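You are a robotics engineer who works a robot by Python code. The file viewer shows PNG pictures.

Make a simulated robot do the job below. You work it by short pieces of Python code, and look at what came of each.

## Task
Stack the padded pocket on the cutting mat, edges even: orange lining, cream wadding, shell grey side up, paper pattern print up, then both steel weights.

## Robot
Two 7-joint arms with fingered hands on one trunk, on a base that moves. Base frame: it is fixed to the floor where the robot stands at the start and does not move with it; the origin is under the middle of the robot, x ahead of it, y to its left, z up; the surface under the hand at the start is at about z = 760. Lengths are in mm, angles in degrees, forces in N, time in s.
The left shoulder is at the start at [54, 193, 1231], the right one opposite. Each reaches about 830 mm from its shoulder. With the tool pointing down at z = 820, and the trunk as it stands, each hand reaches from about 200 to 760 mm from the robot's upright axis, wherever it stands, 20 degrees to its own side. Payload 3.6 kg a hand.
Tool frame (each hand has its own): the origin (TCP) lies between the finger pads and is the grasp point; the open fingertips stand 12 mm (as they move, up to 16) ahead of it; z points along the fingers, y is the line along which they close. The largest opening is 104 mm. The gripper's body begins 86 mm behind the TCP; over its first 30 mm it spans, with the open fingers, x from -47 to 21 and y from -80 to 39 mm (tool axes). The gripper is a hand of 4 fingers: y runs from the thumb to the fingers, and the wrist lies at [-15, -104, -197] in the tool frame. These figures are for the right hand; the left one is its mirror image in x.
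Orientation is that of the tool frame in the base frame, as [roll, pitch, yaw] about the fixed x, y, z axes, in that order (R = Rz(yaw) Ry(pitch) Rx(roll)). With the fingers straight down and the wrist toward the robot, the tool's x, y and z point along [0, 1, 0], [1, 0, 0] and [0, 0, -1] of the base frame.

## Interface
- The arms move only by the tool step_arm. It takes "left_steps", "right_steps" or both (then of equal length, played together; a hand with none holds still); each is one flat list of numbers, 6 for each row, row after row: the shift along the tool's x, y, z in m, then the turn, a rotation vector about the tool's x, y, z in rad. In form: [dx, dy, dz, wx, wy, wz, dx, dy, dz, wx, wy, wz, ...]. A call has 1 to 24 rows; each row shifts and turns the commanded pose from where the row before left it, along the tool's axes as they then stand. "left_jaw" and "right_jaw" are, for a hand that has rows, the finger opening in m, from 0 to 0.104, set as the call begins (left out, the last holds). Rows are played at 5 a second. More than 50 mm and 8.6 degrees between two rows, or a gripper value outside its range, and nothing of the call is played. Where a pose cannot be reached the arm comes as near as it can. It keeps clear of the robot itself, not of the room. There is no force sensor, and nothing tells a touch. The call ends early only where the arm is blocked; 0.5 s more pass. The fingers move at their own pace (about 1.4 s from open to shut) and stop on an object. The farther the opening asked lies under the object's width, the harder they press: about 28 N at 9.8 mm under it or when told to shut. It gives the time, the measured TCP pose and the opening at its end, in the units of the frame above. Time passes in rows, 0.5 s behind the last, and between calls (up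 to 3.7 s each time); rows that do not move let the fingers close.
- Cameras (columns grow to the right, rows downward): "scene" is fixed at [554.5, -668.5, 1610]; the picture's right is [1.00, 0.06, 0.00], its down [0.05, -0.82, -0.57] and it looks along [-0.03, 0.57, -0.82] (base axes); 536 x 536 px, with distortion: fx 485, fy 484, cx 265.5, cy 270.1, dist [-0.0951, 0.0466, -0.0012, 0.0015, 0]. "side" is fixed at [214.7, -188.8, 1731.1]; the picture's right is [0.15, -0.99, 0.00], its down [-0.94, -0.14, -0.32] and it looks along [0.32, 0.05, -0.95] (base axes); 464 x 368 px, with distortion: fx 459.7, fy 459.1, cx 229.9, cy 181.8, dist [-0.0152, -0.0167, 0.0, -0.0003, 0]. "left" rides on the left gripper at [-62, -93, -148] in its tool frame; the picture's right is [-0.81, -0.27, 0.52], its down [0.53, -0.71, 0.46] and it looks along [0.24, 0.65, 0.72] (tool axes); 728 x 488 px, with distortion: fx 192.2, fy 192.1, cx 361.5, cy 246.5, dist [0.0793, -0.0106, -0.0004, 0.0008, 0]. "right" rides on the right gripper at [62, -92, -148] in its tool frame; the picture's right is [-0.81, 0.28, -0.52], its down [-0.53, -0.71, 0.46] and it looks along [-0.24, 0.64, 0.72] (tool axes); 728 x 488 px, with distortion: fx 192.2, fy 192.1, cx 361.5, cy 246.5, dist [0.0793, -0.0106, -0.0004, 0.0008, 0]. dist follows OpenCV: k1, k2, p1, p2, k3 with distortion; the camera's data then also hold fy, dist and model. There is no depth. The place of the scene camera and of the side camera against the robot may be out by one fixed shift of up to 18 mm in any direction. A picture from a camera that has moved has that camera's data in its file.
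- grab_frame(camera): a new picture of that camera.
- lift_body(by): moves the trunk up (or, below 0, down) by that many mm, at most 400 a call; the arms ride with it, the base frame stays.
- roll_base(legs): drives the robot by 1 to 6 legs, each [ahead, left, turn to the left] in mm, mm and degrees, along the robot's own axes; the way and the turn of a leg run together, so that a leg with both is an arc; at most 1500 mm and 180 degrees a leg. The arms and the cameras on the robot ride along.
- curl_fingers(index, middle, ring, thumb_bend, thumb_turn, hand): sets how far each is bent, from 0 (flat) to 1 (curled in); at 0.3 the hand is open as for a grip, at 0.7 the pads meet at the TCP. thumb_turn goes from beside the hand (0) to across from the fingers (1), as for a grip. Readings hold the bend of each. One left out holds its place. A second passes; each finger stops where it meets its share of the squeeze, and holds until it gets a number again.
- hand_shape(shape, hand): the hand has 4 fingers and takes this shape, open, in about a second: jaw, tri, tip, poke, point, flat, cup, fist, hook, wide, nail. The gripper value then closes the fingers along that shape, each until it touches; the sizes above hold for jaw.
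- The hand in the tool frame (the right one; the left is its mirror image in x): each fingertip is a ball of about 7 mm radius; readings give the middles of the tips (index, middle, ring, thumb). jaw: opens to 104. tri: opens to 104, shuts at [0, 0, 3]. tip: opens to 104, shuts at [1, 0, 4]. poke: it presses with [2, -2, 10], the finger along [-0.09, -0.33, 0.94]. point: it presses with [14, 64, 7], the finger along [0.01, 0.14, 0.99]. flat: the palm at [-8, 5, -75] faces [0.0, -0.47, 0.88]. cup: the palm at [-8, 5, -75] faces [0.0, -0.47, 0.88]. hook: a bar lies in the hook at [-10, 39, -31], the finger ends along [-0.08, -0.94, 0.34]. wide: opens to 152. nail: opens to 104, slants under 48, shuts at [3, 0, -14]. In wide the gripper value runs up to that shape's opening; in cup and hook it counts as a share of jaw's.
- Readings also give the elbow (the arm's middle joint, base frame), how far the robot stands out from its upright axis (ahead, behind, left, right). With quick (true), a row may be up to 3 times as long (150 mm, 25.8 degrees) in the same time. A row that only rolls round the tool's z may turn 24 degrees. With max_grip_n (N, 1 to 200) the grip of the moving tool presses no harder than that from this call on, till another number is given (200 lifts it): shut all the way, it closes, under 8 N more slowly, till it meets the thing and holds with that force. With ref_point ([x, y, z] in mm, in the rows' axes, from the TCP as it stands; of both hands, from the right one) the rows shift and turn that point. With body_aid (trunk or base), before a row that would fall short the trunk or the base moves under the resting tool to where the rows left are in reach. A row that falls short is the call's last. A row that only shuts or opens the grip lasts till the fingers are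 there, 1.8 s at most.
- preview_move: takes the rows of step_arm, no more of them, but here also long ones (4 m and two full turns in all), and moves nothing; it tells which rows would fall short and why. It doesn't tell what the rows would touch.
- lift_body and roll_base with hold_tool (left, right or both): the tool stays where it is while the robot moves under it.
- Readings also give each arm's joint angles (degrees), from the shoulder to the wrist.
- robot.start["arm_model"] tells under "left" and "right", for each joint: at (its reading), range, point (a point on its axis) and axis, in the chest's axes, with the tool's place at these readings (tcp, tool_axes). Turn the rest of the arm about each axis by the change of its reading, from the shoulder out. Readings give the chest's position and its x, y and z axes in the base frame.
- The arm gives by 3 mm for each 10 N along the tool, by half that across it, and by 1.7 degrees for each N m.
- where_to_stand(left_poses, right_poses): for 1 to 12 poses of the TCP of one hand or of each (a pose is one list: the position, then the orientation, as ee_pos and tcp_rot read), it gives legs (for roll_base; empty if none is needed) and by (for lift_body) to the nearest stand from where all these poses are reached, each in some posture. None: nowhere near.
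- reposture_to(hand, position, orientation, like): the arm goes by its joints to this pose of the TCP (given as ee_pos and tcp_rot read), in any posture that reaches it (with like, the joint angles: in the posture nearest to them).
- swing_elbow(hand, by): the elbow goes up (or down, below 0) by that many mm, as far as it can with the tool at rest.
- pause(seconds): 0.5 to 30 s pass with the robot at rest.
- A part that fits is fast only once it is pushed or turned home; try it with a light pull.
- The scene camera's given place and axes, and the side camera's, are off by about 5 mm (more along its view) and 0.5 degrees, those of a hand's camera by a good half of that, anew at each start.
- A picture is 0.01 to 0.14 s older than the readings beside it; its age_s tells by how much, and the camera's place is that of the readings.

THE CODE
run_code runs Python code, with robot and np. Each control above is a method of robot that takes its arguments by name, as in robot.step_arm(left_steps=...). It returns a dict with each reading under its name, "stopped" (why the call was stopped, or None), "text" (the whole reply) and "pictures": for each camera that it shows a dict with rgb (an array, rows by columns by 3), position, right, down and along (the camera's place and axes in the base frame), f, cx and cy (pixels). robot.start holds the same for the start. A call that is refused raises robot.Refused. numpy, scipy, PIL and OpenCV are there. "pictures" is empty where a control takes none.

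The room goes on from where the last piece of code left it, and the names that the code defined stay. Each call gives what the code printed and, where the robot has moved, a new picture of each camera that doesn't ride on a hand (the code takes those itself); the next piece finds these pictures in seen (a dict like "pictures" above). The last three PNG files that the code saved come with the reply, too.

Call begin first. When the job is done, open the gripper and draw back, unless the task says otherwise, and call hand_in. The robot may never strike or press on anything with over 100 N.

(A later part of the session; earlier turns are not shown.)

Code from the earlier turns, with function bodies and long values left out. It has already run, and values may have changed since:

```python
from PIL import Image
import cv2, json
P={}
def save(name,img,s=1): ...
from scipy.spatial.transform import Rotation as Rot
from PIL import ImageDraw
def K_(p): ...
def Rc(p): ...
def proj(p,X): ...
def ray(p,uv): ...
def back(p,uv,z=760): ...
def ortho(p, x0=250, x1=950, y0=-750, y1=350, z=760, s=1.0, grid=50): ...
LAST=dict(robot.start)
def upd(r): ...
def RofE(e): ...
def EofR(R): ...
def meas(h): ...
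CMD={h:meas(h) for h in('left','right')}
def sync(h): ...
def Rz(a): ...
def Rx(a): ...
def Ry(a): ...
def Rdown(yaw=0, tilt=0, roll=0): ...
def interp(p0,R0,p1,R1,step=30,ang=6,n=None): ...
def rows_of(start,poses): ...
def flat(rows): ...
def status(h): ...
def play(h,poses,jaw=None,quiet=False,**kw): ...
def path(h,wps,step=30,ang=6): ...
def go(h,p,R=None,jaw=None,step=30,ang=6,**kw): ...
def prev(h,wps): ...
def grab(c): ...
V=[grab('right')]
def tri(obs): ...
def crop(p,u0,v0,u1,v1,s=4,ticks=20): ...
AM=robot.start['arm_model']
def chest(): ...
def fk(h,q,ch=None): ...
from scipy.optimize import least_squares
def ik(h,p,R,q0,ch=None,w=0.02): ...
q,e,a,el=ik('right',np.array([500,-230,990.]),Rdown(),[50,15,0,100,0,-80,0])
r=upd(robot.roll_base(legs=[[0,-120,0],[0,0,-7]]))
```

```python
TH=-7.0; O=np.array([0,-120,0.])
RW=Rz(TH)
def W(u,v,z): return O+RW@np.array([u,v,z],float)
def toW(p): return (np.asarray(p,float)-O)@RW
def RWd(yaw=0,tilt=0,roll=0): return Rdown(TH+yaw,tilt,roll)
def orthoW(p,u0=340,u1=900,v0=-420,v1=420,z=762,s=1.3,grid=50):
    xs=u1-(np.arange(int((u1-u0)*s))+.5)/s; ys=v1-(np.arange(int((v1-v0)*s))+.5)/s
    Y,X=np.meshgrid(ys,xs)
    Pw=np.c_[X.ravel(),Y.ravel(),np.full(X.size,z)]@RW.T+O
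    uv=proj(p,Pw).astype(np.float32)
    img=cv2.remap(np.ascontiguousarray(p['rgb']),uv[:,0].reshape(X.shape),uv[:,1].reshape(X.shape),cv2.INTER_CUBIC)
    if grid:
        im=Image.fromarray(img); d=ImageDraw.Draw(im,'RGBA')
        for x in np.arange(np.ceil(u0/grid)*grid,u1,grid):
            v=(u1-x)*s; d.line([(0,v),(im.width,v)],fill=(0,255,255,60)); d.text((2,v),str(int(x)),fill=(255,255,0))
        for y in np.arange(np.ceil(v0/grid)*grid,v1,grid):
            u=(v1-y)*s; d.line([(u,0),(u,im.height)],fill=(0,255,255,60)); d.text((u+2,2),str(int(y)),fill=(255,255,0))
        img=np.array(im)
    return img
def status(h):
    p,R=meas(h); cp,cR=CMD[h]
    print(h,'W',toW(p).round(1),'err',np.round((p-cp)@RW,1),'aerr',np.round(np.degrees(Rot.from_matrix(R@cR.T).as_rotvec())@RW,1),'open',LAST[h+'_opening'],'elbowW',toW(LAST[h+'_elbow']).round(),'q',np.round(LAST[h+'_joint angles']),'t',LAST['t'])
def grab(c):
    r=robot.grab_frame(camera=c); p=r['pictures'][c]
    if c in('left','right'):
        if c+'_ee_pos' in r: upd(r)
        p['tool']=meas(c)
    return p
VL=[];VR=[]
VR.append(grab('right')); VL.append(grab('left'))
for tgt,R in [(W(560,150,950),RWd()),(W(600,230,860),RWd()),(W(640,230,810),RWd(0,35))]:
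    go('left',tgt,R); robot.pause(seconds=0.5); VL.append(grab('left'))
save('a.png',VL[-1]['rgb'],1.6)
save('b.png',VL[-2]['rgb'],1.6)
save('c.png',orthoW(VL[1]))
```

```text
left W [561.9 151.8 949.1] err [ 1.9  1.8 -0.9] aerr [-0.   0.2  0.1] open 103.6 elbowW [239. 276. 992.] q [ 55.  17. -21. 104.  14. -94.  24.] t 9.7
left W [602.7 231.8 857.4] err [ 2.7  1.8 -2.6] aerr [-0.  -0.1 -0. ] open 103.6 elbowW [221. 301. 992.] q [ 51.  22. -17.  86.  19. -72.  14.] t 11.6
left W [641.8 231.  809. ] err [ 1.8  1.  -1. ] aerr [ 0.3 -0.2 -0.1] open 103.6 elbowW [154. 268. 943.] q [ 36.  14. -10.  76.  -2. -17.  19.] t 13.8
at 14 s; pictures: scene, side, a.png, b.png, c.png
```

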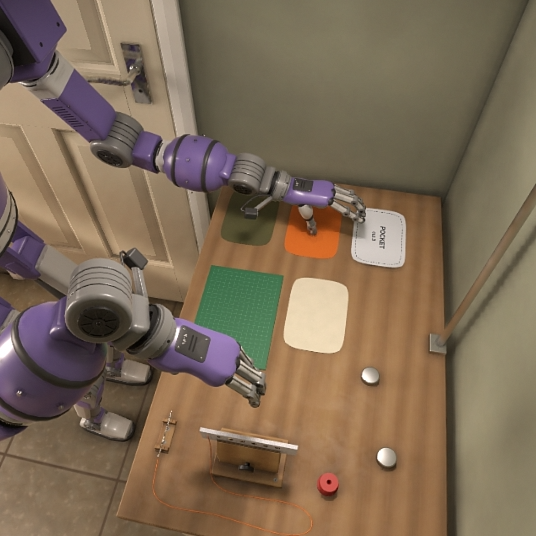

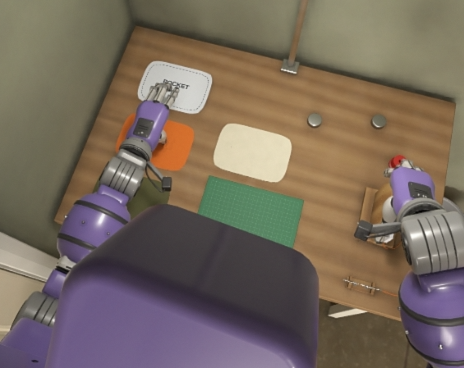

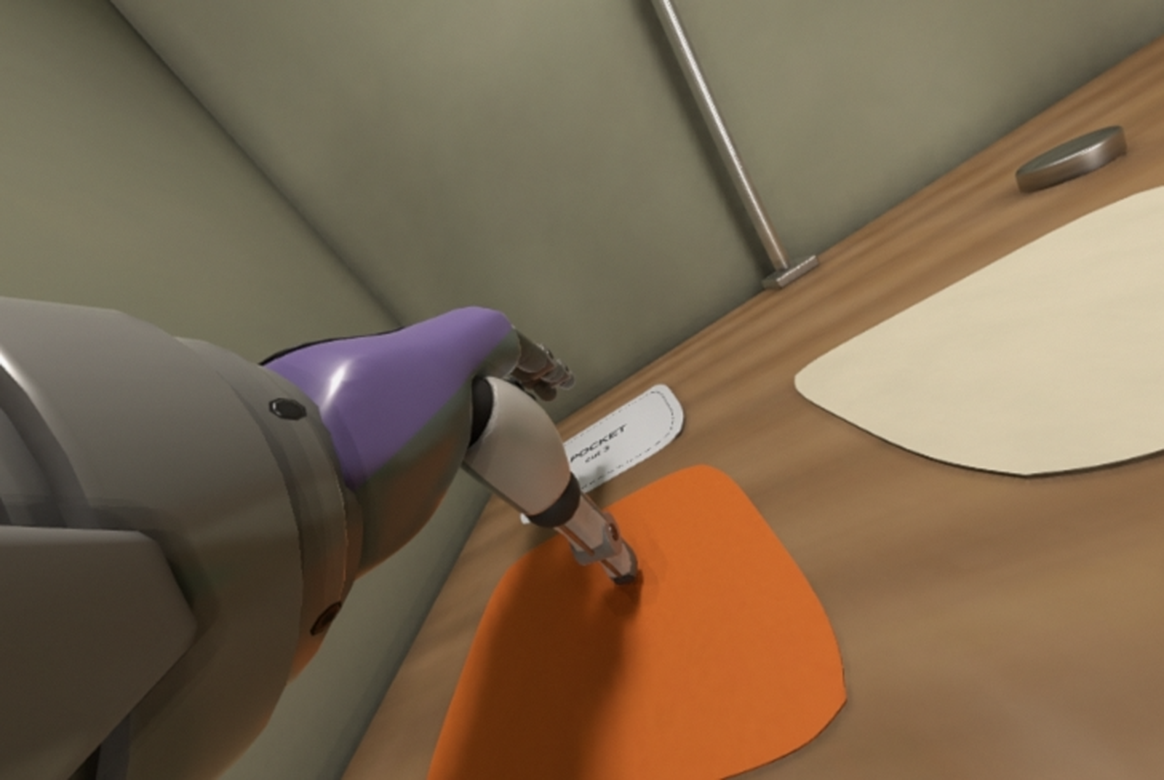

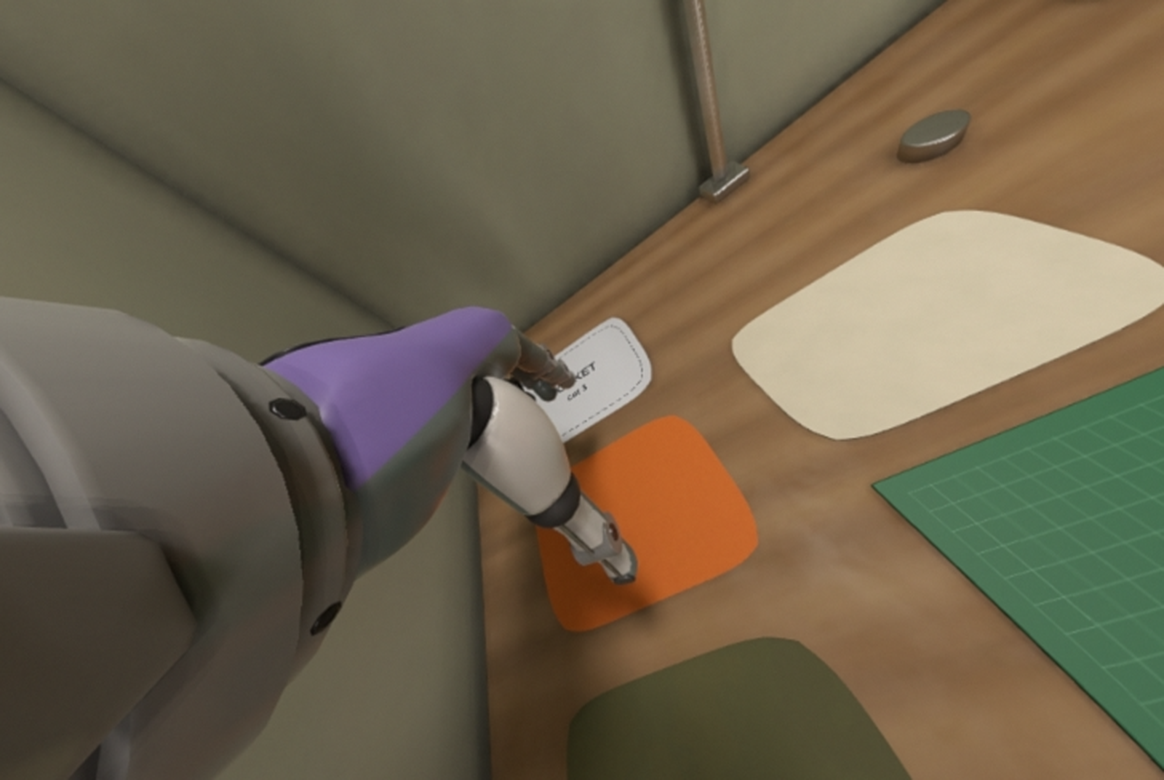

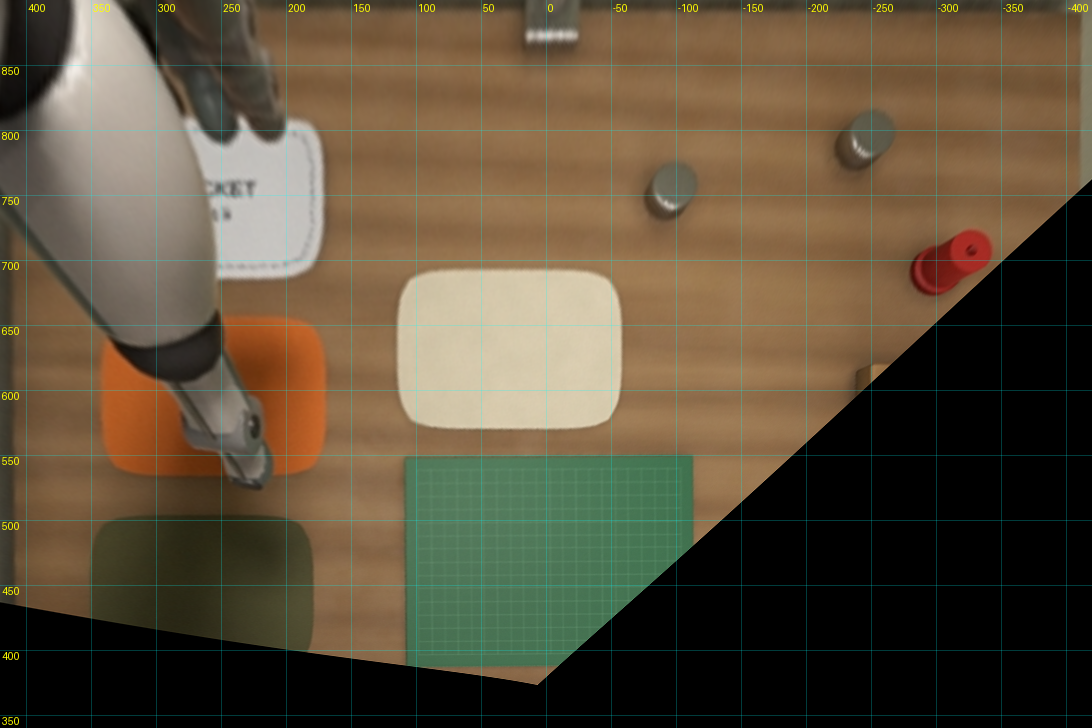

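```python
go('left',W(600,200,860),RWd(0,20))
go('left',W(540,100,900),RWd(-20,0)); robot.pause(seconds=0.5); VL.append(grab('left'))
def hold(h,jaw=None,n=1,**kw): return play(h,[CMD[h]]*n,jaw=jaw,quiet=True,**kw)
TIPS={}
imgs=[]
for sh in['jaw','tri','tip']:
    r=upd(robot.hand_shape(shape=sh,hand='left'))
    for o in[80,60,45,30,20,10,0]:
        hold('left',o,2)
        TIPS[sh,o]=np.array(LAST['left_fingertips']); print(sh,o,LAST['left_opening'],LAST['left_fingertips'],LAST['left_bend'])
        if o in(45,0): imgs.append(crop(grab('left'),280,190,440,380,2,0))
save('a.png',np.vstack([np.hstack(imgs[0::2]),np.hstack(imgs[1::2])]))
```

```text
left W [602.2 201.4 859.6] err [ 2.2  1.4 -0.4] aerr [-0.1 -0.2  0. ] open 103.6 elbowW [158. 280. 948.] q [ 37.  17. -13.  97.   4. -52.  19.] t 15.4
left W [540.5 100.  900.1] err [0.5 0.  0.1] aerr [ 0.1 -0.1 -0.2] open 103.6 elbowW [215. 271. 972.] q [ 49.  16. -24. 104.  22. -84.   9.] t 16.9
jaw 80 81.3 [[-5.8, 45.5, 3.5], [10.9, 47.0, 4.2], [27.1, 48.4, 0.0], [0.6, -47.3, 2.5]] [0.39, 0.39, 0.39, 0.39, 0.99]
jaw 60 59.8 [[-6.0, 37.8, 4.1], [10.2, 37.7, 3.8], [26.9, 37.7, 0.6], [-0.2, -37.6, 3.1]] [0.47, 0.47, 0.47, 0.47, 1.0]
jaw 45 45.2 [[-6.3, 28.5, 4.3], [10.8, 29.7, 4.5], [27.3, 30.4, -0.4], [-0.5, -29.6, 2.6]] [0.53, 0.53, 0.53, 0.52, 1.0]
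jaw 30 31.4 [[-6.2, 22.0, 4.1], [11.6, 21.9, 2.4], [27.5, 23.3, -0.4], [-0.1, -21.3, 1.9]] [0.59, 0.59, 0.59, 0.57, 1.0]
jaw 20 19.9 [[-5.9, 14.7, 3.9], [11.0, 17.1, 2.8], [26.6, 18.0, 0.4], [0.1, -15.6, 2.4]] [0.64, 0.63, 0.62, 0.62, 1.0]
jaw 10 10.9 [[-5.5, 8.4, 2.9], [10.5, 11.0, 2.8], [27.2, 13.2, 0.1], [0.6, -9.4, 1.7]] [0.7, 0.67, 0.66, 0.65, 1.0]
jaw 0 0.0 [[-7.1, 3.4, 3.5], [10.1, 1.9, 3.2], [27.9, 3.8, -0.2], [0.1, -2.0, 2.1]] [0.7, 0.72, 0.71, 0.7, 1.0]
tri 80 78.8 [[-9.7, 47.0, 4.1], [9.2, 46.2, 3.9], [25.1, -7.2, -56.1], [-0.2, -45.6, 3.1]] [0.4, 0.4, 0.95, 0.4, 0.99]
tri 60 59.6 [[-8.7, 37.5, 3.9], [9.6, 36.8, 4.2], [24.9, -6.9, -55.7], [0.0, -36.5, 2.9]] [0.47, 0.47, 0.95, 0.47, 1.0]
tri 45 44.5 [[-7.7, 29.2, 4.2], [8.2, 29.6, 3.9], [24.9, -6.9, -55.7], [-0.4, -29.5, 2.8]] [0.53, 0.53, 0.95, 0.52, 1.0]
tri 30 28.2 [[-8.0, 22.0, 4.3], [9.2, 21.6, 4.8], [24.9, -6.9, -55.7], [-0.2, -22.5, 3.7]] [0.58, 0.59, 0.95, 0.59, 1.0]
tri 20 19.8 [[-8.6, 16.0, 4.8], [9.2, 16.4, 2.8], [24.9, -6.9, -55.7], [-0.2, -15.1, 1.8]] [0.63, 0.63, 0.95, 0.63, 1.0]
tri 10 8.5 [[-8.9, 12.4, 4.0], [9.2, 11.3, 4.1], [24.9, -6.9, -55.7], [1.4, -11.6, 3.1]] [0.66, 0.67, 0.95, 0.67, 1.0]
tri 0 0.0 [[-8.7, 1.4, 2.5], [9.0, 3.3, 2.8], [25.4, -7.3, -59.7], [-0.3, 2.1, 0.2]] [0.71, 0.71, 0.98, 0.71, 1.0]
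tip 80 77.0 [[0.2, 47.7, 4.0], [8.7, -4.1, -46.8], [24.5, -6.4, -55.4], [0.0, -48.3, 2.0]] [0.39, 0.93, 0.95, 0.41, 0.99]
tip 60 58.2 [[-0.1, 36.1, 4.7], [8.7, -4.1, -46.8], [24.5, -6.4, -55.4], [-0.3, -38.2, 2.7]] [0.47, 0.93, 0.95, 0.48, 1.0]
tip 45 45.7 [[-0.7, 30.2, 3.5], [8.7, -4.1, -46.8], [24.5, -6.4, -55.4], [-0.1, -29.8, 2.8]] [0.53, 0.93, 0.95, 0.53, 1.0]
tip 30 28.7 [[-0.8, 21.6, 3.8], [8.7, -4.1, -46.8], [25.3, -6.7, -56.7], [-0.2, -20.1, 2.6]] [0.59, 0.93, 0.95, 0.6, 1.0]
tip 20 21.4 [[0.6, 18.0, 4.8], [8.7, -4.1, -46.8], [25.3, -6.7, -56.7], [-0.6, -17.3, 2.5]] [0.61, 0.93, 0.95, 0.63, 1.0]
tip 10 8.3 [[-0.4, 12.7, 4.7], [8.7, -4.1, -46.8], [24.7, -8.3, -54.6], [0.4, -13.2, 3.5]] [0.65, 0.93, 0.95, 0.67, 1.0]
tip 0 0.1 [[-2.7, 2.7, 3.9], [9.6, -2.4, -50.9], [24.7, -6.6, -58.5], [3.3, -4.1, 2.3]] [0.7, 0.95, 0.97, 0.71, 1.0]
at 45 s; pictures: scene, side, a.png
```

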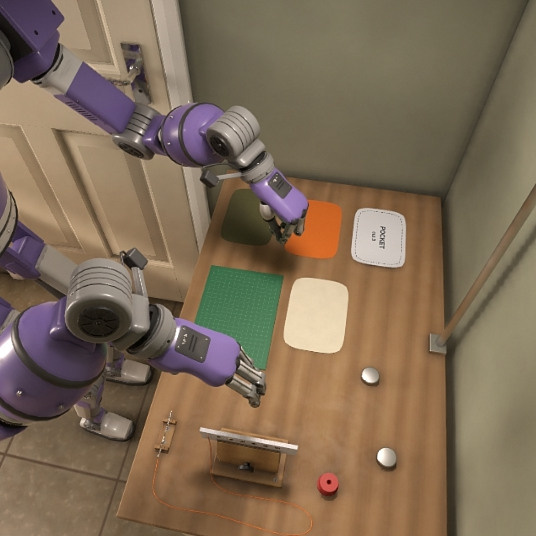

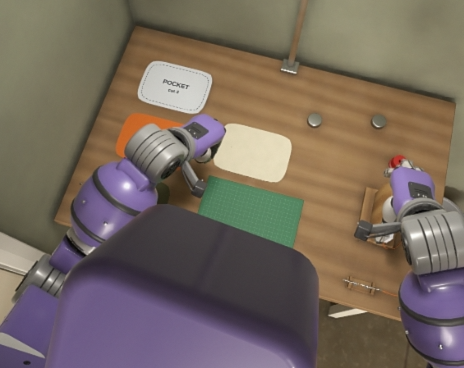

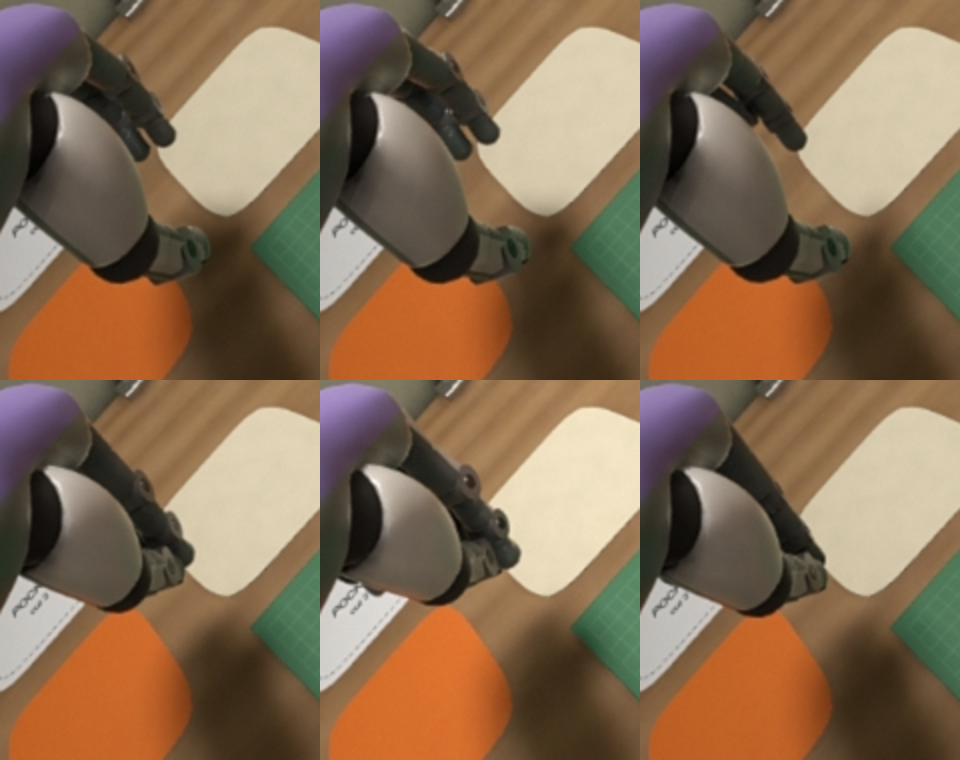

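```python
upd(robot.hand_shape(shape='tri',hand='left'))
go('left',W(600,142,830),RWd(),jaw=45); robot.pause(seconds=0.5); VL.append(grab('left'))
go('left',W(600,142,785),RWd(),step=15)
for z in[781,778,776,774,772,770,768]:
    go('left',W(600,142,z),quiet=True); upd(robot.pause(seconds=0.5))
    p,R=meas('left'); tips=np.array(LAST['left_fingertips'])@R.T+p
    print(z,toW(p).round(1),LAST['left_tcp_rot'],(tips[[0,1,3],2]-7).round(1),LAST['left_opening'])
    if z in(776,772,768): VL.append(grab('left'))
    if p[2]-z>3: break
save('a.png',np.hstack([crop(v,320,240,440,400,3,0) for v in VL[-3:]]))
go('left',W(600,142,800),step=15)
```

```text
left W [600.8 141.5 829.4] err [ 0.8 -0.5 -0.6] aerr [-0.3 -0.3  0.2] open 44.7 elbowW [224. 246. 974.] q [ 51.  11. -21.  83.   8. -71.  20.] t 47.9
left W [600.5 142.6 784.7] err [ 0.5  0.6 -0.3] aerr [-0.3 -0.2  0.2] open 45.3 elbowW [223. 251. 972.] q [ 50.  13. -26.  76.   9. -62.  24.] t 49.3
781 [600.  141.9 780.3] [179.7, 0.3, 83.2] [770.  769.1 769.5] 45.3
778 [601.  142.1 778.7] [179.7, 0.3, 83.2] [768.4 767.5 767.9] 45.3
776 [601.  144.6 776.8] [179.7, 0.3, 83.2] [766.5 765.6 766. ] 45.3
774 [601.3 143.7 772.9] [179.7, 0.3, 83.2] [762.6 761.7 762.1] 45.3
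772 [600.8 142.1 772.7] [179.7, 0.3, 83.2] [762.4 761.5 761.9] 45.3
770 [601.1 142.2 772. ] [179.8, 0.3, 83.2] [761.7 760.8 761.3] 45.5
768 [600.9 141.6 771.9] [179.8, 0.4, 83.2] [761.6 762.1 762. ] 46.7
left W [601.3 142.6 799.3] err [ 1.3  0.6 -0.7] aerr [-0.3 -0.3  0.2] open 43.5 elbowW [223. 254. 975.] q [ 51.  13. -26.  78.   9. -65.  24.] t 57.7
at 58 s; pictures: scene, side, a.png
```

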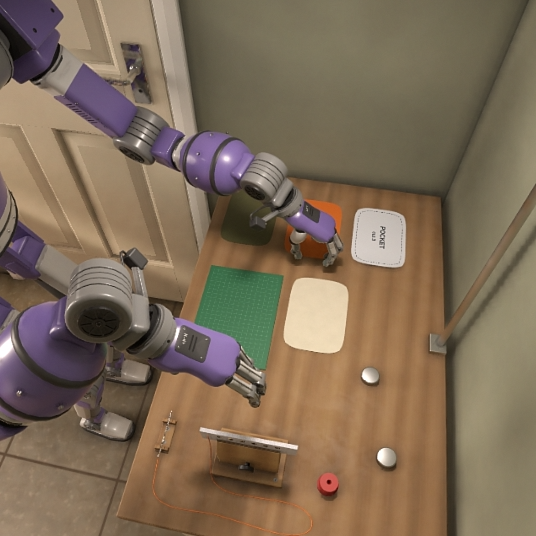

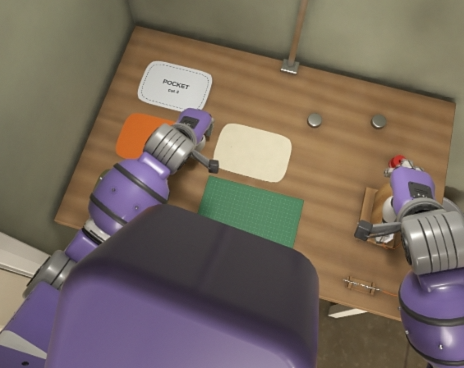

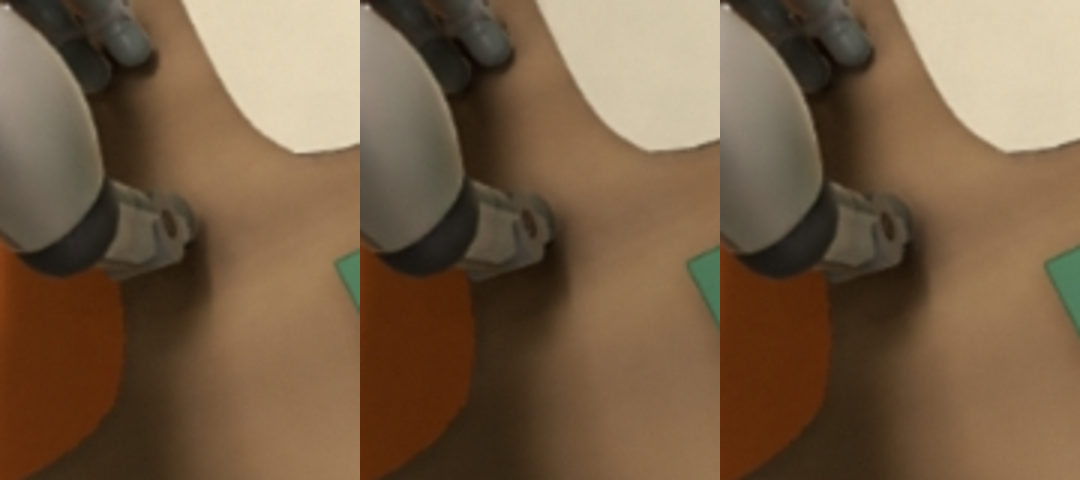

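```python
ZT=761.7
for tgt,R in [(W(480,110,860),RWd()),(W(480,200,900),RWd(-30)),(W(480,330,930),RWd(0))]:
    go('left',tgt,R); robot.pause(seconds=0.5); VL.append(grab('left'))
go('left',W(480,280,930),RWd(0))
for tgt,R in [(W(500,-150,950),RWd()),(W(480,-90,860),RWd()),(W(560,-40,880),RWd(25)),(W(640,-130,850),RWd(0))]:
    go('right',tgt,R); robot.pause(seconds=0.5); VR.append(grab('right'))
go('right',W(520,-170,960),RWd(0))
SC0=grab('scene'); SD0=P['side']
save('a.png',orthoW(VL[-2]))
save('b.png',orthoW(VR[-3]))
```

```text
left W [479.7 110.1 860. ] err [-0.3  0.1  0. ] aerr [-0.3 -0.4  0.2] open 43.5 elbowW [150. 268. 941.] q [ 36.  16. -27. 115.   3. -86.  31.] t 59.2
STOPPED stopped in row 5 (left hand): the arm was blocked; the commanded pose is now the measured one
t: 61.8
left_ee_pos: [494.9, -24.4, 882.8]
left_tcp_rot: [179.8, 0.3, 65.9]
left_opening: 43.5
left_shape: tri
left_bend: [0.52, 0.53, 0.95, 0.55, 1.0]
left_fingertips: [[-9.5, 29.9, 3.5], [8.9, 30.1, 4.2], [25.0, -7.5, -55.6], [0.3, -30.1, 4.1]]
left_joint angles: [35.9, 26.0, -18.3, 116.7, 25.1, -82.3, 12.3]
left_elbow: [187.8, 183.2, 963.6]
right_ee_pos: [468.7, -406.4, 989.0]
right_tcp_rot: [-179.9, -0.1, 83.2]
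right_opening: 103.7
right_shape: jaw
right_bend: [0.3, 0.3, 0.3, 0.3, 0.97]
right_fingertips: [[5.6, 57.9, 2.8], [-11.0, 59.3, 3.1], [-28.0, 59.1, 0.9], [0.4, -59.3, 2.1]]
right_joint angles: [49.6, 36.7, -15.2, 120.5, 32.2, -97.7, 29.3]
right_elbow: [150.6, -510.2, 1021.3]
left joints allow a turn about the tool's z of: [200.0, -110.0]
trunk travel left (down, up): [-460.0, 76.0]
robot x, y, heading: [0.5, -119.9, -6.7]
stands out: [576.0, 260.0, 391.0, 449.0]
chest position: [34.8, -122.5, 1239.5]
chest axes: [[0.9212, -0.1115, -0.3728], [0.1201, 0.9928, 0.0001], [0.3701, -0.0449, 0.9279]]
stopped in row 5 (left hand): the arm was blocked; the commanded pose is now the measured one
left W [479.6 155.2 882.8] err [ -0.4 -44.8 -17.2] aerr [-0.4 -0.1 12.9] open 43.5 elbowW [149. 324. 964.] q [ 36.  26. -18. 117.  25. -82.  12.] t 61.8
STOPPED stopped in row 3 (left hand): the arm was blocked; the commanded pose is now the measured one
t: 64.2
left_ee_pos: [499.1, 7.1, 891.4]
left_tcp_rot: [-179.8, 1.0, 69.3]
left_opening: 43.5
left_shape: tri
left_bend: [0.52, 0.53, 0.95, 0.55, 1.0]
left_fingertips: [[-9.5, 29.9, 3.5], [8.9, 30.1, 4.2], [25.0, -7.5, -55.6], [0.3, -30.1, 4.1]]
left_joint angles: [33.8, 25.5, -11.1, 117.7, 26.4, -84.7, 9.8]
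left_elbow: [177.0, 186.6, 959.0]
right_ee_pos: [467.9, -408.7, 988.7]
right_tcp_rot: [-180.0, -0.1, 83.2]
right_opening: 103.7
right_shape: jaw
right_bend: [0.3, 0.3, 0.3, 0.3, 0.97]
right_fingertips: [[5.6, 57.9, 2.8], [-11.0, 59.3, 3.1], [-28.0, 59.1, 0.9], [0.4, -59.3, 2.1]]
right_joint angles: [49.4, 36.7, -15.3, 120.5, 32.1, -97.5, 29.3]
right_elbow: [149.5, -513.7, 1020.0]
left joints allow a turn about the tool's z of: [200.0, -110.0]
trunk travel left (down, up): [-460.0, 76.0]
robot x, y, heading: [0.7, -120.4, -6.7]
stands out: [576.0, 260.0, 391.0, 449.0]
chest position: [34.4, -123.2, 1239.1]
chest axes: [[0.9212, -0.1122, -0.3726], [0.121, 0.9927, 0.0002], [0.3698, -0.0452, 0.928]]
stopped in row 3 (left hand): the arm was blocked; the commanded pose is now the measured one
left W [479.9 187.  891.4] err [-1.00e-01 -1.43e+02 -3.86e+01] aerr [ -1.    0.3 -13.7] open 43.5 elbowW [138. 326. 959.] q [ 34.  26. -11. 118.  26. -85.  10.] t 64.2
STOPPED stopped in row 4 (left hand): the arm was blocked; the commanded pose is now the measured one
t: 66.6
left_ee_pos: [502.6, 49.7, 909.7]
left_tcp_rot: [-179.6, 1.5, 76.1]
left_opening: 43.5
left_shape: tri
left_bend: [0.52, 0.53, 0.95, 0.55, 1.0]
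left_fingertips: [[-9.5, 29.9, 3.5], [8.9, 30.1, 4.2], [25.0, -7.5, -55.6], [0.3, -30.1, 4.1]]
left_joint angles: [33.0, 24.9, -3.0, 119.3, 26.1, -89.5, 9.5]
left_elbow: [176.1, 185.2, 961.1]
right_ee_pos: [468.8, -408.9, 988.0]
right_tcp_rot: [-179.9, -0.1, 83.2]
right_opening: 103.7
right_shape: jaw
right_bend: [0.3, 0.3, 0.3, 0.3, 0.97]
right_fingertips: [[5.6, 57.9, 2.8], [-11.0, 59.3, 3.1], [-28.0, 59.1, 0.9], [0.4, -59.3, 2.1]]
right_joint angles: [49.2, 36.7, -15.3, 120.4, 32.0, -97.3, 29.3]
right_elbow: [148.1, -513.8, 1020.8]
left joints allow a turn about the tool's z of: [200.0, -110.0]
trunk travel left (down, up): [-460.0, 76.0]
robot x, y, heading: [2.6, -119.9, -6.9]
stands out: [576.0, 260.0, 389.0, 449.0]
chest position: [34.4, -123.3, 1239.3]
chest axes: [[0.9214, -0.1122, -0.3721], [0.121, 0.9927, 0.0003], [0.3694, -0.0453, 0.9282]]
stopped in row 4 (left hand): the arm was blocked; the commanded pose is now the measured one
left W [478.2 229.7 909.7] err [ -1.8 -50.3 -20.3] aerr [-1.5  0.5 -6.9] open 43.5 elbowW [138. 324. 961.] q [ 33.  25.  -3. 119.  26. -90.  10.] t 66.6
right W [ 502.1 -150.2  948.7] err [ 2.1 -0.2 -1.3] aerr [-0.   0.   0.1] open 103.7 elbowW [ 210. -324.  993.] q [ 50.  28. -27. 119.  20. -97.  35.] t 67.6
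right W [480.7 -91.5 856.6] err [ 0.7 -1.5 -3.4] aerr [-0.   0.   0.1] open 103.7 elbowW [ 173. -289.  962.] q [ 41.  22. -36. 114.   6. -86.  41.] t 69.3
right W [559.9 -40.8 880.1] err [-0.1 -0.8  0.1] aerr [-0.   0.3 -0.1] open 103.7 elbowW [ 251. -266. 1001.] q [ 58.  17. -39.  93.  26. -75.  15.] t 71.2
right W [ 638.9 -131.7  846.6] err [-1.1 -1.7 -3.4] aerr [ 0.3  0.4 -0.1] open 103.7 elbowW [ 271. -256. 1017.] q [ 62.  15. -34.  72.  16. -67.  28.] t 73.1
right W [ 519.2 -173.9  956.9] err [-0.8 -3.9 -3.1] aerr [0.2 0.1 0. ] open 103.7 elbowW [ 217. -341. 1012.] q [ 52.  31. -25. 116.  24. -95.  34.] t 75.2
at 75 s; pictures: scene, side, a.png, b.png
```

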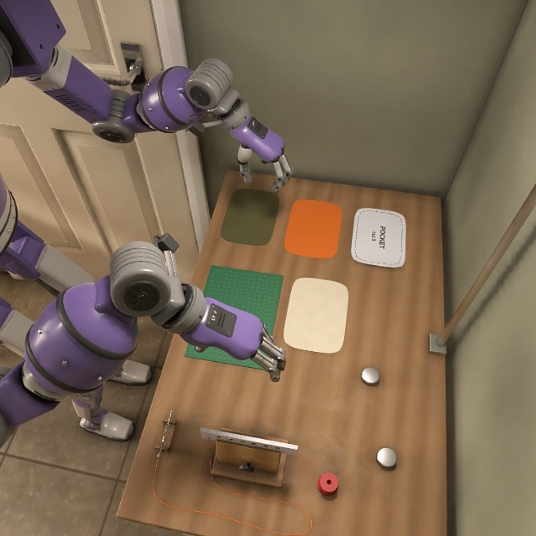

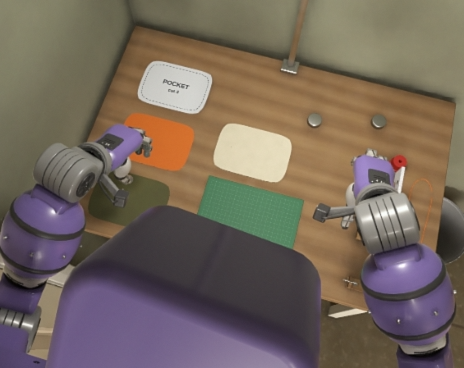

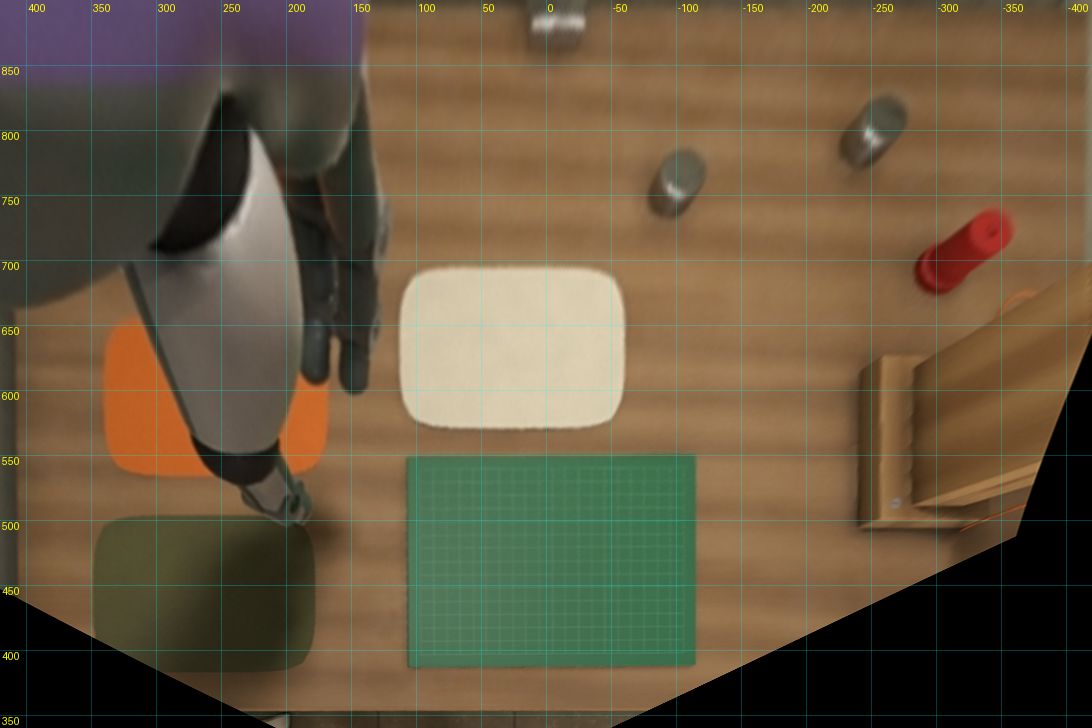

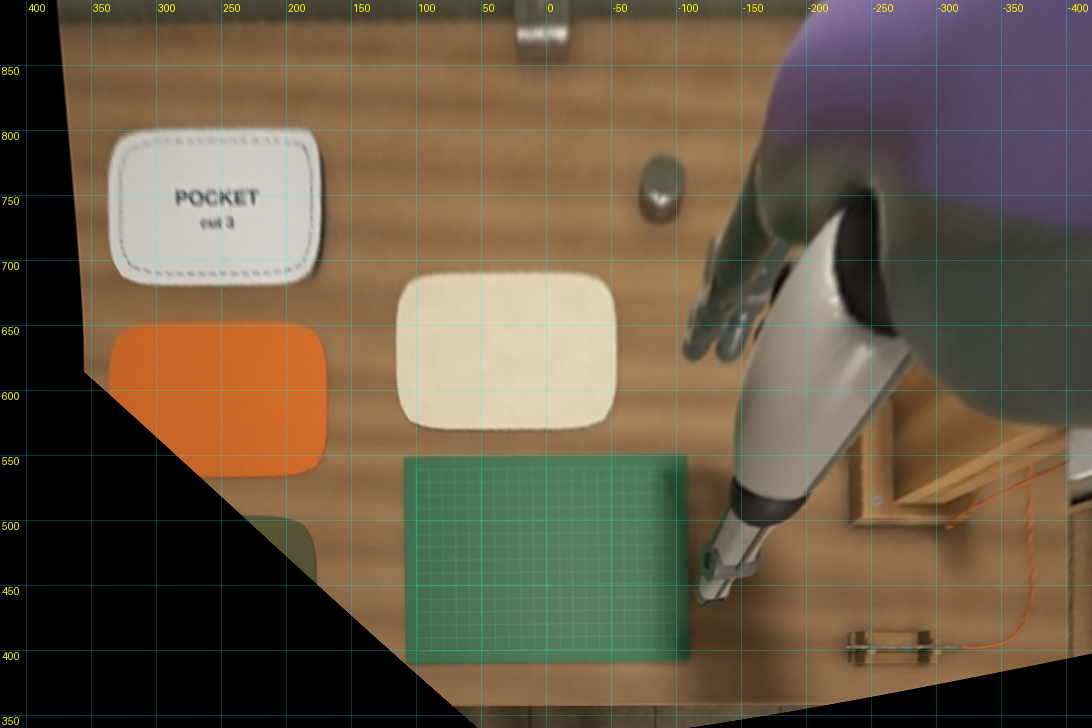

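```python
class Stop(Exception): pass
def play(h,poses,jaw=None,quiet=False,**kw):
    for i in range(0,len(poses),24):
        ch=poses[i:i+24]
        a={h+'_steps':flat(rows_of(CMD[h],ch))}
        if jaw is not None: a[h+'_jaw']=jaw/1000
        r=upd(robot.step_arm(**a,**kw))
        CMD[h]=ch[-1]
        if r['stopped']:
            print('STOPPED',r['stopped']); status(h); sync(h); raise Stop(r['stopped'])
    if not quiet: status(h)
    return r
before=grab('scene')
r=upd(robot.swing_elbow(hand='left',by=-25)); print(r['stopped']); status('left')
go('left',W(520,170,910),RWd(0),step=20)
after=grab('scene')
save('a.png',np.hstack([crop(x,50,10,200,190,3) for x in (P['scene'],before,after)]))
```

```text
None
left W [478.  229.4 909.4] err [-0.2 -0.3 -0.3] aerr [-0.   0.  -0.1] open 43.5 elbowW [141. 257. 936.] q [ 33.  10.   7. 119.  18. -95.  -5.] t 76.1
left W [519.  170.8 910.3] err [-1.   0.8  0.3] aerr [ 0.2 -0.2 -0. ] open 43.5 elbowW [179. 253. 950.] q [ 41.  12. -10. 113.   7. -92.  14.] t 77.5
at 78 s; pictures: scene, side, a.png
```

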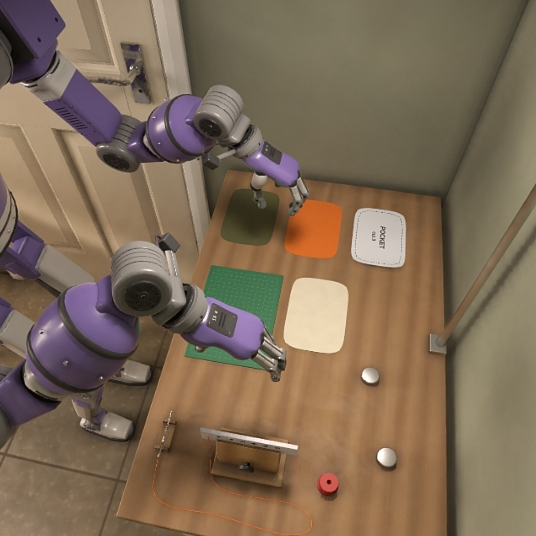

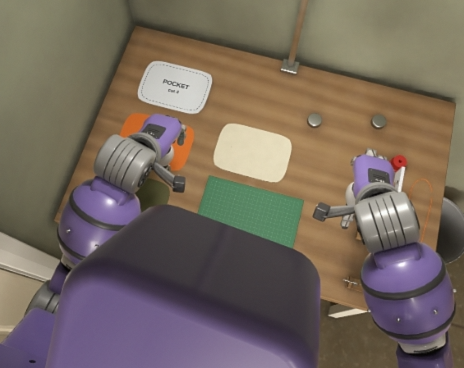

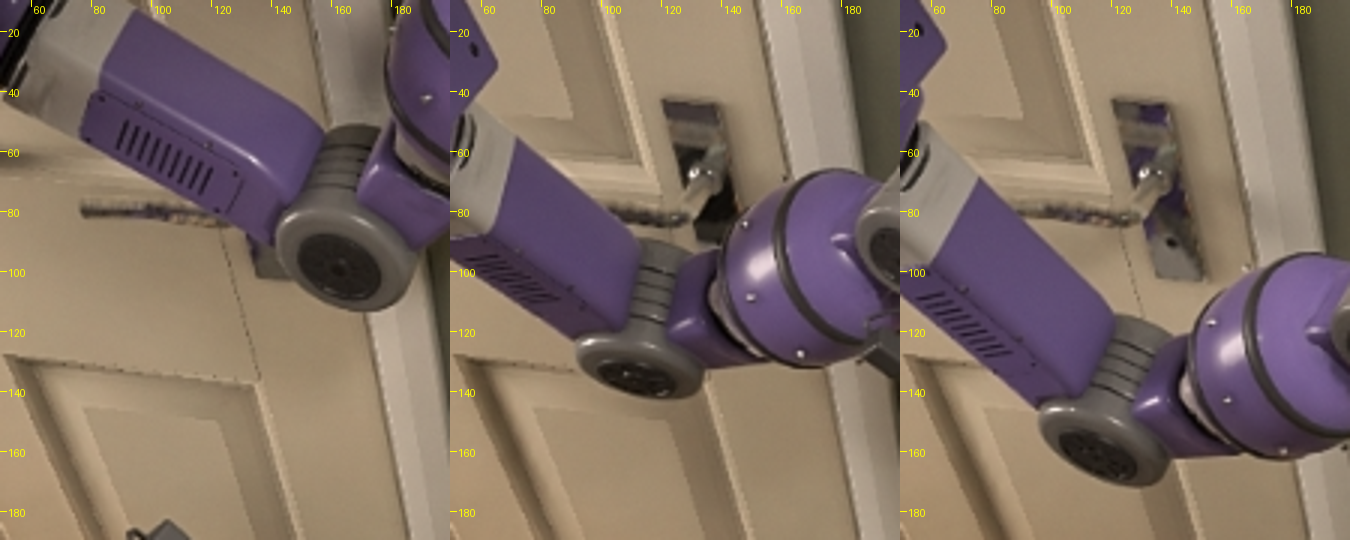

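```python
d=ray(after,(125,82))[0]
for t in range(800,1300,50): print(toW(after['position']+d*t).round(),end=' ')
print()
from scipy import ndimage as ndi
def outline(u,v,a,A=85.5,B=61,n=5.0,N=72):
    t=np.linspace(0,2*np.pi,2000,endpoint=False)
    x=B*np.sign(np.cos(t))*np.abs(np.cos(t))**(2/n); y=A*np.sign(np.sin(t))*np.abs(np.sin(t))**(2/n)
    s=np.r_[0,np.cumsum(np.hypot(np.diff(np.r_[x,x[0]]),np.diff(np.r_[y,y[0]])))]
    ss=np.linspace(0,s[-1],N,endpoint=False)
    q=np.c_[np.interp(ss,s,np.r_[x,x[0]]),np.interp(ss,s,np.r_[y,y[0]])]
    return q@Rz(a)[:2,:2].T+[u,v]
def rect(u,v,a,A=110,B=80,N=12):
    t=np.linspace(-.9,.9,N); o=np.ones(N)
    q=np.vstack([np.c_[B*o,A*t],np.c_[-B*t,A*o],np.c_[-B*o,-A*t],np.c_[B*t,-A*o]])
    nn=np.vstack([np.c_[o,0*o],np.c_[0*o,o],np.c_[-o,0*o],np.c_[0*o,-o]])
    return q@Rz(a)[:2,:2].T+[u,v], nn@Rz(a)[:2,:2].T
def normals(q):
    t=np.roll(q,-1,0)-np.roll(q,1,0); t/=np.linalg.norm(t,axis=1,keepdims=True); return np.c_[t[:,1],-t[:,0]]
def W3(q,z): return np.c_[q,np.full(len(q),z)]@RW.T+O
def samp(p,X):
    uv=proj(p,X); img=p['rgb'].astype(float)
    out=np.stack([ndi.map_coordinates(img[...,c],[uv[:,1],uv[:,0]],order=1,cval=np.nan) for c in range(3)],-1)
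    return out,uv
def cls(rgb):
    r,g,b=rgb[...,0]+1,rgb[...,1]+1,rgb[...,2]+1
    return g/r,b/r
for nm,(u,v) in dict(lin=(595,250),wad=(630,30),mat=(470,0),shell=(440,200),pap=(700,280),tab=(600,142)).items():
    print(nm,[tuple(np.round(cls(samp(p,W3(np.array([[u,v]]),762))[0][0]),2)) for p in(SC0,SD0,VL[0],VR[0])])
img=orthoW(VL[4],560,705,-70,130,z=763,s=5,grid=0)
im=Image.fromarray(img); d=ImageDraw.Draw(im)
for u,v in outline(632,28.5,0): d.ellipse([(130-v)*5-1,(705-u)*5-1,(130-v)*5+1,(705-u)*5+1],fill=(255,0,0))
im.save('a.png')
```

```text
[ 294.  116. 1181.] [ 274.  153. 1154.] [ 254.  190. 1127.] [ 234.  227. 1100.] [ 214.  264. 1073.] [ 194.  301. 1046.] [ 173.  338. 1020.] [153. 375. 993.] [133. 412. 966.] [113. 449. 939.] 
lin [(np.float64(0.49), np.float64(0.18)), (np.float64(0.52), np.float64(0.21)), (np.float64(0.91), np.float64(0.82)), (np.float64(0.49), np.float64(0.16))]
wad [(np.float64(0.91), np.float64(0.76)), (np.float64(0.96), np.float64(0.83)), (np.float64(0.94), np.float64(0.81)), (np.float64(0.94), np.float64(0.8))]
mat [(np.float64(1.53), np.float64(1.15)), (np.float64(1.52), np.float64(1.14)), (np.float64(1.46), np.float64(1.11)), (np.float64(1.55), np.float64(1.12))]
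shell [(np.float64(0.93), np.float64(0.58)), (np.float64(0.98), np.float64(0.62)), (np.float64(0.97), np.float64(0.6)), (np.float64(nan), np.float64(nan))]
pap [(np.float64(0.96), np.float64(0.92)), (np.float64(0.99), np.float64(0.97)), (np.float64(0.91), np.float64(0.77)), (np.float64(0.99), np.float64(0.95))]
tab [(np.float64(0.72), np.float64(0.48)), (np.float64(0.77), np.float64(0.52)), (np.float64(0.76), np.float64(0.5)), (np.float64(0.74), np.float64(0.48))]
at 78 s; pictures: a.png
```

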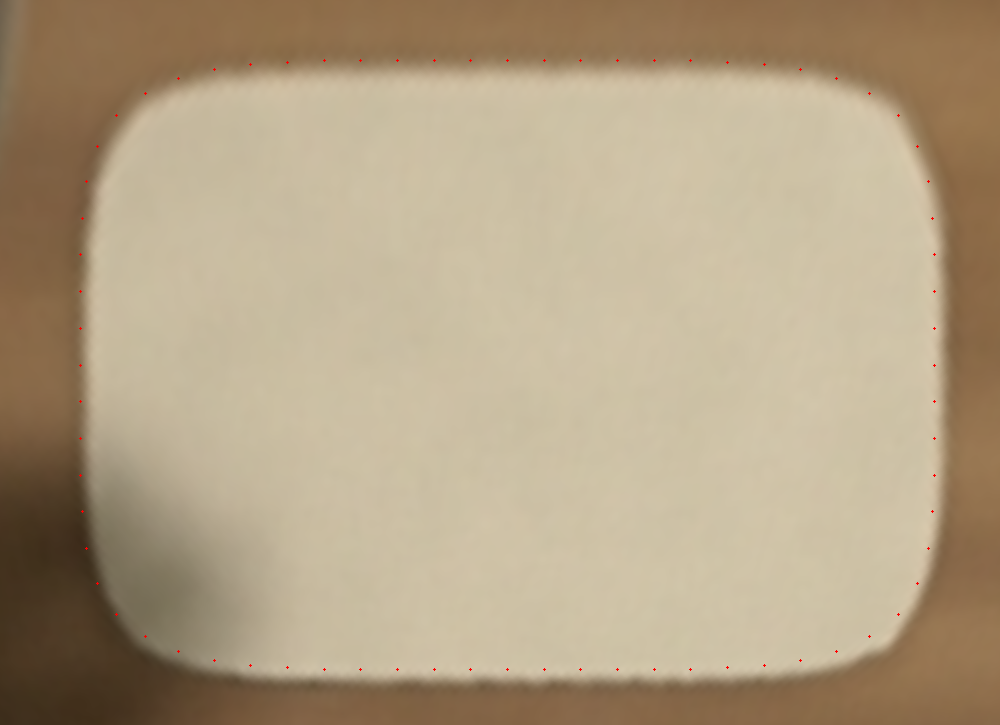

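```python
REF=dict(lin=(0.50,0.18),wad=(0.94,0.80),mat=(1.52,1.13),shell=(0.96,0.60),pap=(0.98,0.95),tab=(0.75,0.50))
def isc(rgb,nm,tol=0.09):
    a,b=cls(rgb); tol={'mat':0.25,'lin':0.12}.get(nm,tol)
    return np.hypot(a-REF[nm][0],b-REF[nm][1])<tol
def edges(p,q,nn,z,inn,outs=('tab',),R=7):
    s=np.arange(-R,R+.01,0.25); res=[]
    pts=q[:,None,:]+s[None,:,None]*nn[:,None,:]
    col,uv=samp(p,W3(pts.reshape(-1,2),z)); col=col.reshape(len(q),len(s),3); uv=uv.reshape(len(q),len(s),2)
    for i in range(len(q)):
        c=col[i]
        if np.isnan(c).any(): continue
        ci=c[:4].mean(0); co=c[-4:].mean(0)
        if not isc(ci,inn) or not any(isc(co,o) for o in outs): continue
        if np.linalg.norm(ci-co)<20: continue
        f=(c-ci)@(co-ci)/np.dot(co-ci,co-ci)
        k=np.argmax(f>0.5)
        if k<4 or k>len(s)-4: continue
        w=(0.5-f[k-1])/(f[k]-f[k-1])
        res.append((i,uv[i,k-1]*(1-w)+uv[i,k]*w))
    return np.array([r[0] for r in res],int),np.array([r[1] for r in res]).reshape(-1,2)
def corr(p,x):
    q=dict(p); R=Rc(p)
    q['position']=p['position']+x[:3]@R
    R2=Rot.from_rotvec(np.radians(x[3:6])).as_matrix()@R
    q['right'],q['down'],q['along']=R2
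    return q
CAL=dict(left=np.zeros(6),right=np.zeros(6),scene=np.zeros(6),side=np.zeros(6))
OBJ=dict(lin=[594,255,0],wad=[631,29,0],shell=[444,263,0],mat=[469,-1,0])
ZO=dict(lin=1.,wad=2.,shell=1.,mat=2.)
SH=[85.5,61,5.0,110,80]
views=[('left',v) for v in VL]+[('right',v) for v in VR]+[('scene',P['scene']),('side',P['side'])]
def model(nm,o,sh):
    if nm=='mat': return rect(*o,sh[3],sh[4])
    q=outline(*o,sh[0],sh[1],sh[2]); return q,normals(q)
# rough start for the fixed cameras
def shiftcam(c,p,dW): CAL[c][:3]=Rc(p)@(RW@np.array(dW,float))
shiftcam('scene',P['scene'],[-3,17,0]); shiftcam('side',P['side'],[7,12,0])
def pack(): return np.r_[CAL['left'],CAL['right'],CAL['scene'],CAL['side'],np.ravel([OBJ[k] for k in OBJ]),SH,[ZO[k] for k in ZO]]
def unpack(x):
    c={k:x[6*i:6*i+6] for i,k in enumerate(['left','right','scene','side'])}
    o={k:x[24+3*i:27+3*i] for i,k in enumerate(OBJ)}
    return c,o,x[36:41],{k:x[41+i] for i,k in enumerate(ZO)}
for it,R_ in enumerate([10,7,6]):
    obs=[]
    for c,v in views:
        pc=corr(v,CAL[c])
        for nm in OBJ:
            q,nn=model(nm,OBJ[nm],SH); idx,uv=edges(pc,q,nn,ZT+ZO[nm],nm,R=R_)
            if len(idx)>8:
                d=ray(v,uv)@Rc(v).T
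                obs.append((c,v,nm,idx,d))
    def f(x,split=False):
        c,o,sh,zo=unpack(x); M={nm:model(nm,o[nm],sh) for nm in OBJ}; out=[]
        for cn,v,nm,idx,d in obs:
            pc=corr(v,c[cn]); dd=d@Rc(pc); X=pc['position']+dd*((ZT+zo[nm]-pc['position'][2])/dd[:,2])[:,None]
            q,nn=M[nm]; out.append((((X-O)@RW)[:,:2]-q[idx]).__mul__(nn[idx]).sum(1))
        if split: return out
        pri=np.r_[x[:3]/3,x[3:6]/.3,x[6:9]/3,x[9:12]/.3,x[12:15]/15,x[15:18]/.5,x[18:21]/15,x[21:24]/.5,(x[41:45]-[1,2,1,2])/1.]*2
        return np.r_[np.concatenate(out),pri]
    s=least_squares(f,pack(),loss='soft_l1')
    c,o,sh,zo=unpack(s.x); CAL.update(c); OBJ.update(o); SH=list(sh); ZO.update(zo)
    print(it,len(obs),np.sqrt(np.mean(np.concatenate(f(s.x,True))**2)))
np.set_printoptions(precision=2,suppress=True)
print(CAL,OBJ,SH,ZO,sep='\n')
print([(o[0],o[2],len(e),round(float(np.sqrt(np.mean(e**2))),1)) for o,e in zip(obs,f(s.x,True))])
```

```text
0 67 0.652086250232217
1 67 0.5881525206377249
2 67 0.5721646776897608
{'left': array([-2.55, -0.26,  0.98,  0.45, -0.46, -0.04]), 'right': array([ 1.73,  0.01, -4.8 ,  0.36,  0.03, -0.09]), 'scene': array([  4.99, -15.69,  -9.06,  -0.06,   0.5 ,  -0.02]), 'side': array([ -8.7 ,  -8.05, -10.22,   0.03,   0.08,   0.2 ])}
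{'lin': array([592.38, 254.67,   0.05]), 'wad': array([627.43,  29.29,  -0.02]), 'shell': array([442.05, 264.4 ,   0.  ]), 'mat': array([466.27,  -1.33,   0.32])}
[np.float64(84.89269679787913), np.float64(60.30626958447785), np.float64(5.123714640179044), np.float64(110.69078377503284), np.float64(80.29331310926085)]
{'lin': np.float64(0.6443035196702351), 'wad': np.float64(2.0457614812143317), 'shell': np.float64(0.5965525293374362), 'mat': np.float64(1.9861685824230426)}
[('left', 'lin', 59, 0.5), ('left', 'wad', 72, 0.8), ('left', 'shell', 45, 0.5), ('left', 'mat', 48, 0.6), ('left', 'lin', 53, 1.0), ('left', 'wad', 72, 0.6), ('left', 'shell', 39, 1.1), ('left', 'mat', 32, 0.4), ('left', 'lin', 61, 0.9), ('left', 'wad', 66, 1.2), ('left', 'shell', 29, 0.6), ('left', 'mat', 14, 0.6), ('left', 'lin', 44, 0.4), ('left', 'wad', 39, 0.4), ('left', 'lin', 50, 0.5), ('left', 'wad', 72, 0.4), ('left', 'shell', 24, 0.5), ('left', 'mat', 38, 0.5), ('left', 'lin', 49, 0.8), ('left', 'wad', 72, 0.8), ('left', 'shell', 15, 0.7), ('left', 'mat', 16, 0.8), ('left', 'lin', 30, 0.5), ('left', 'wad', 72, 0.7), ('left', 'mat', 14, 0.4), ('left', 'lin', 27, 0.3), ('left', 'wad', 72, 0.6), ('left', 'mat', 13, 0.4), ('left', 'lin', 30, 0.5), ('left', 'wad', 72, 0.6), ('left', 'mat', 13, 0.6), ('left', 'lin', 17, 0.4), ('left', 'wad', 72, 1.0), ('left', 'shell', 50, 0.8), ('left', 'mat', 32, 0.3), ('left', 'lin', 37, 0.3), ('left', 'wad', 72, 0.4), ('left', 'shell', 55, 0.4), ('left', 'mat', 27, 0.2), ('left', 'lin', 26, 0.5), ('left', 'wad', 72, 0.5), ('left', 'shell', 63, 0.5), ('left', 'mat', 27, 0.4), ('right', 'lin', 34, 0.6), ('right', 'wad', 72, 0.5), ('right', 'mat', 29, 0.5), ('right', 'lin', 45, 0.5), ('right', 'wad', 72, 0.5), ('right', 'mat', 44, 0.2), ('right', 'lin', 54, 0.5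), ('right', 'wad', 72, 0.4), ('right', 'shell', 12, 0.5), ('right', 'mat', 41, 0.4), ('right', 'lin', 72, 0.4), ('right', 'wad', 70, 0.4), ('right', 'shell', 37, 0.5), ('right', 'mat', 28, 0.2), ('right', 'wad', 66, 0.6), ('right', 'mat', 13, 0.6), ('scene', 'lin', 68, 0.3), ('scene', 'wad', 72, 0.4), ('scene', 'shell', 67, 0.4), ('scene', 'mat', 41, 0.2), ('side', 'lin', 72, 0.3), ('side', 'wad', 71, 0.4), ('side', 'shell', 72, 0.3), ('side', 'mat', 42, 0.2)]
at 78 s; pictures: none, as the robot has not moved
```

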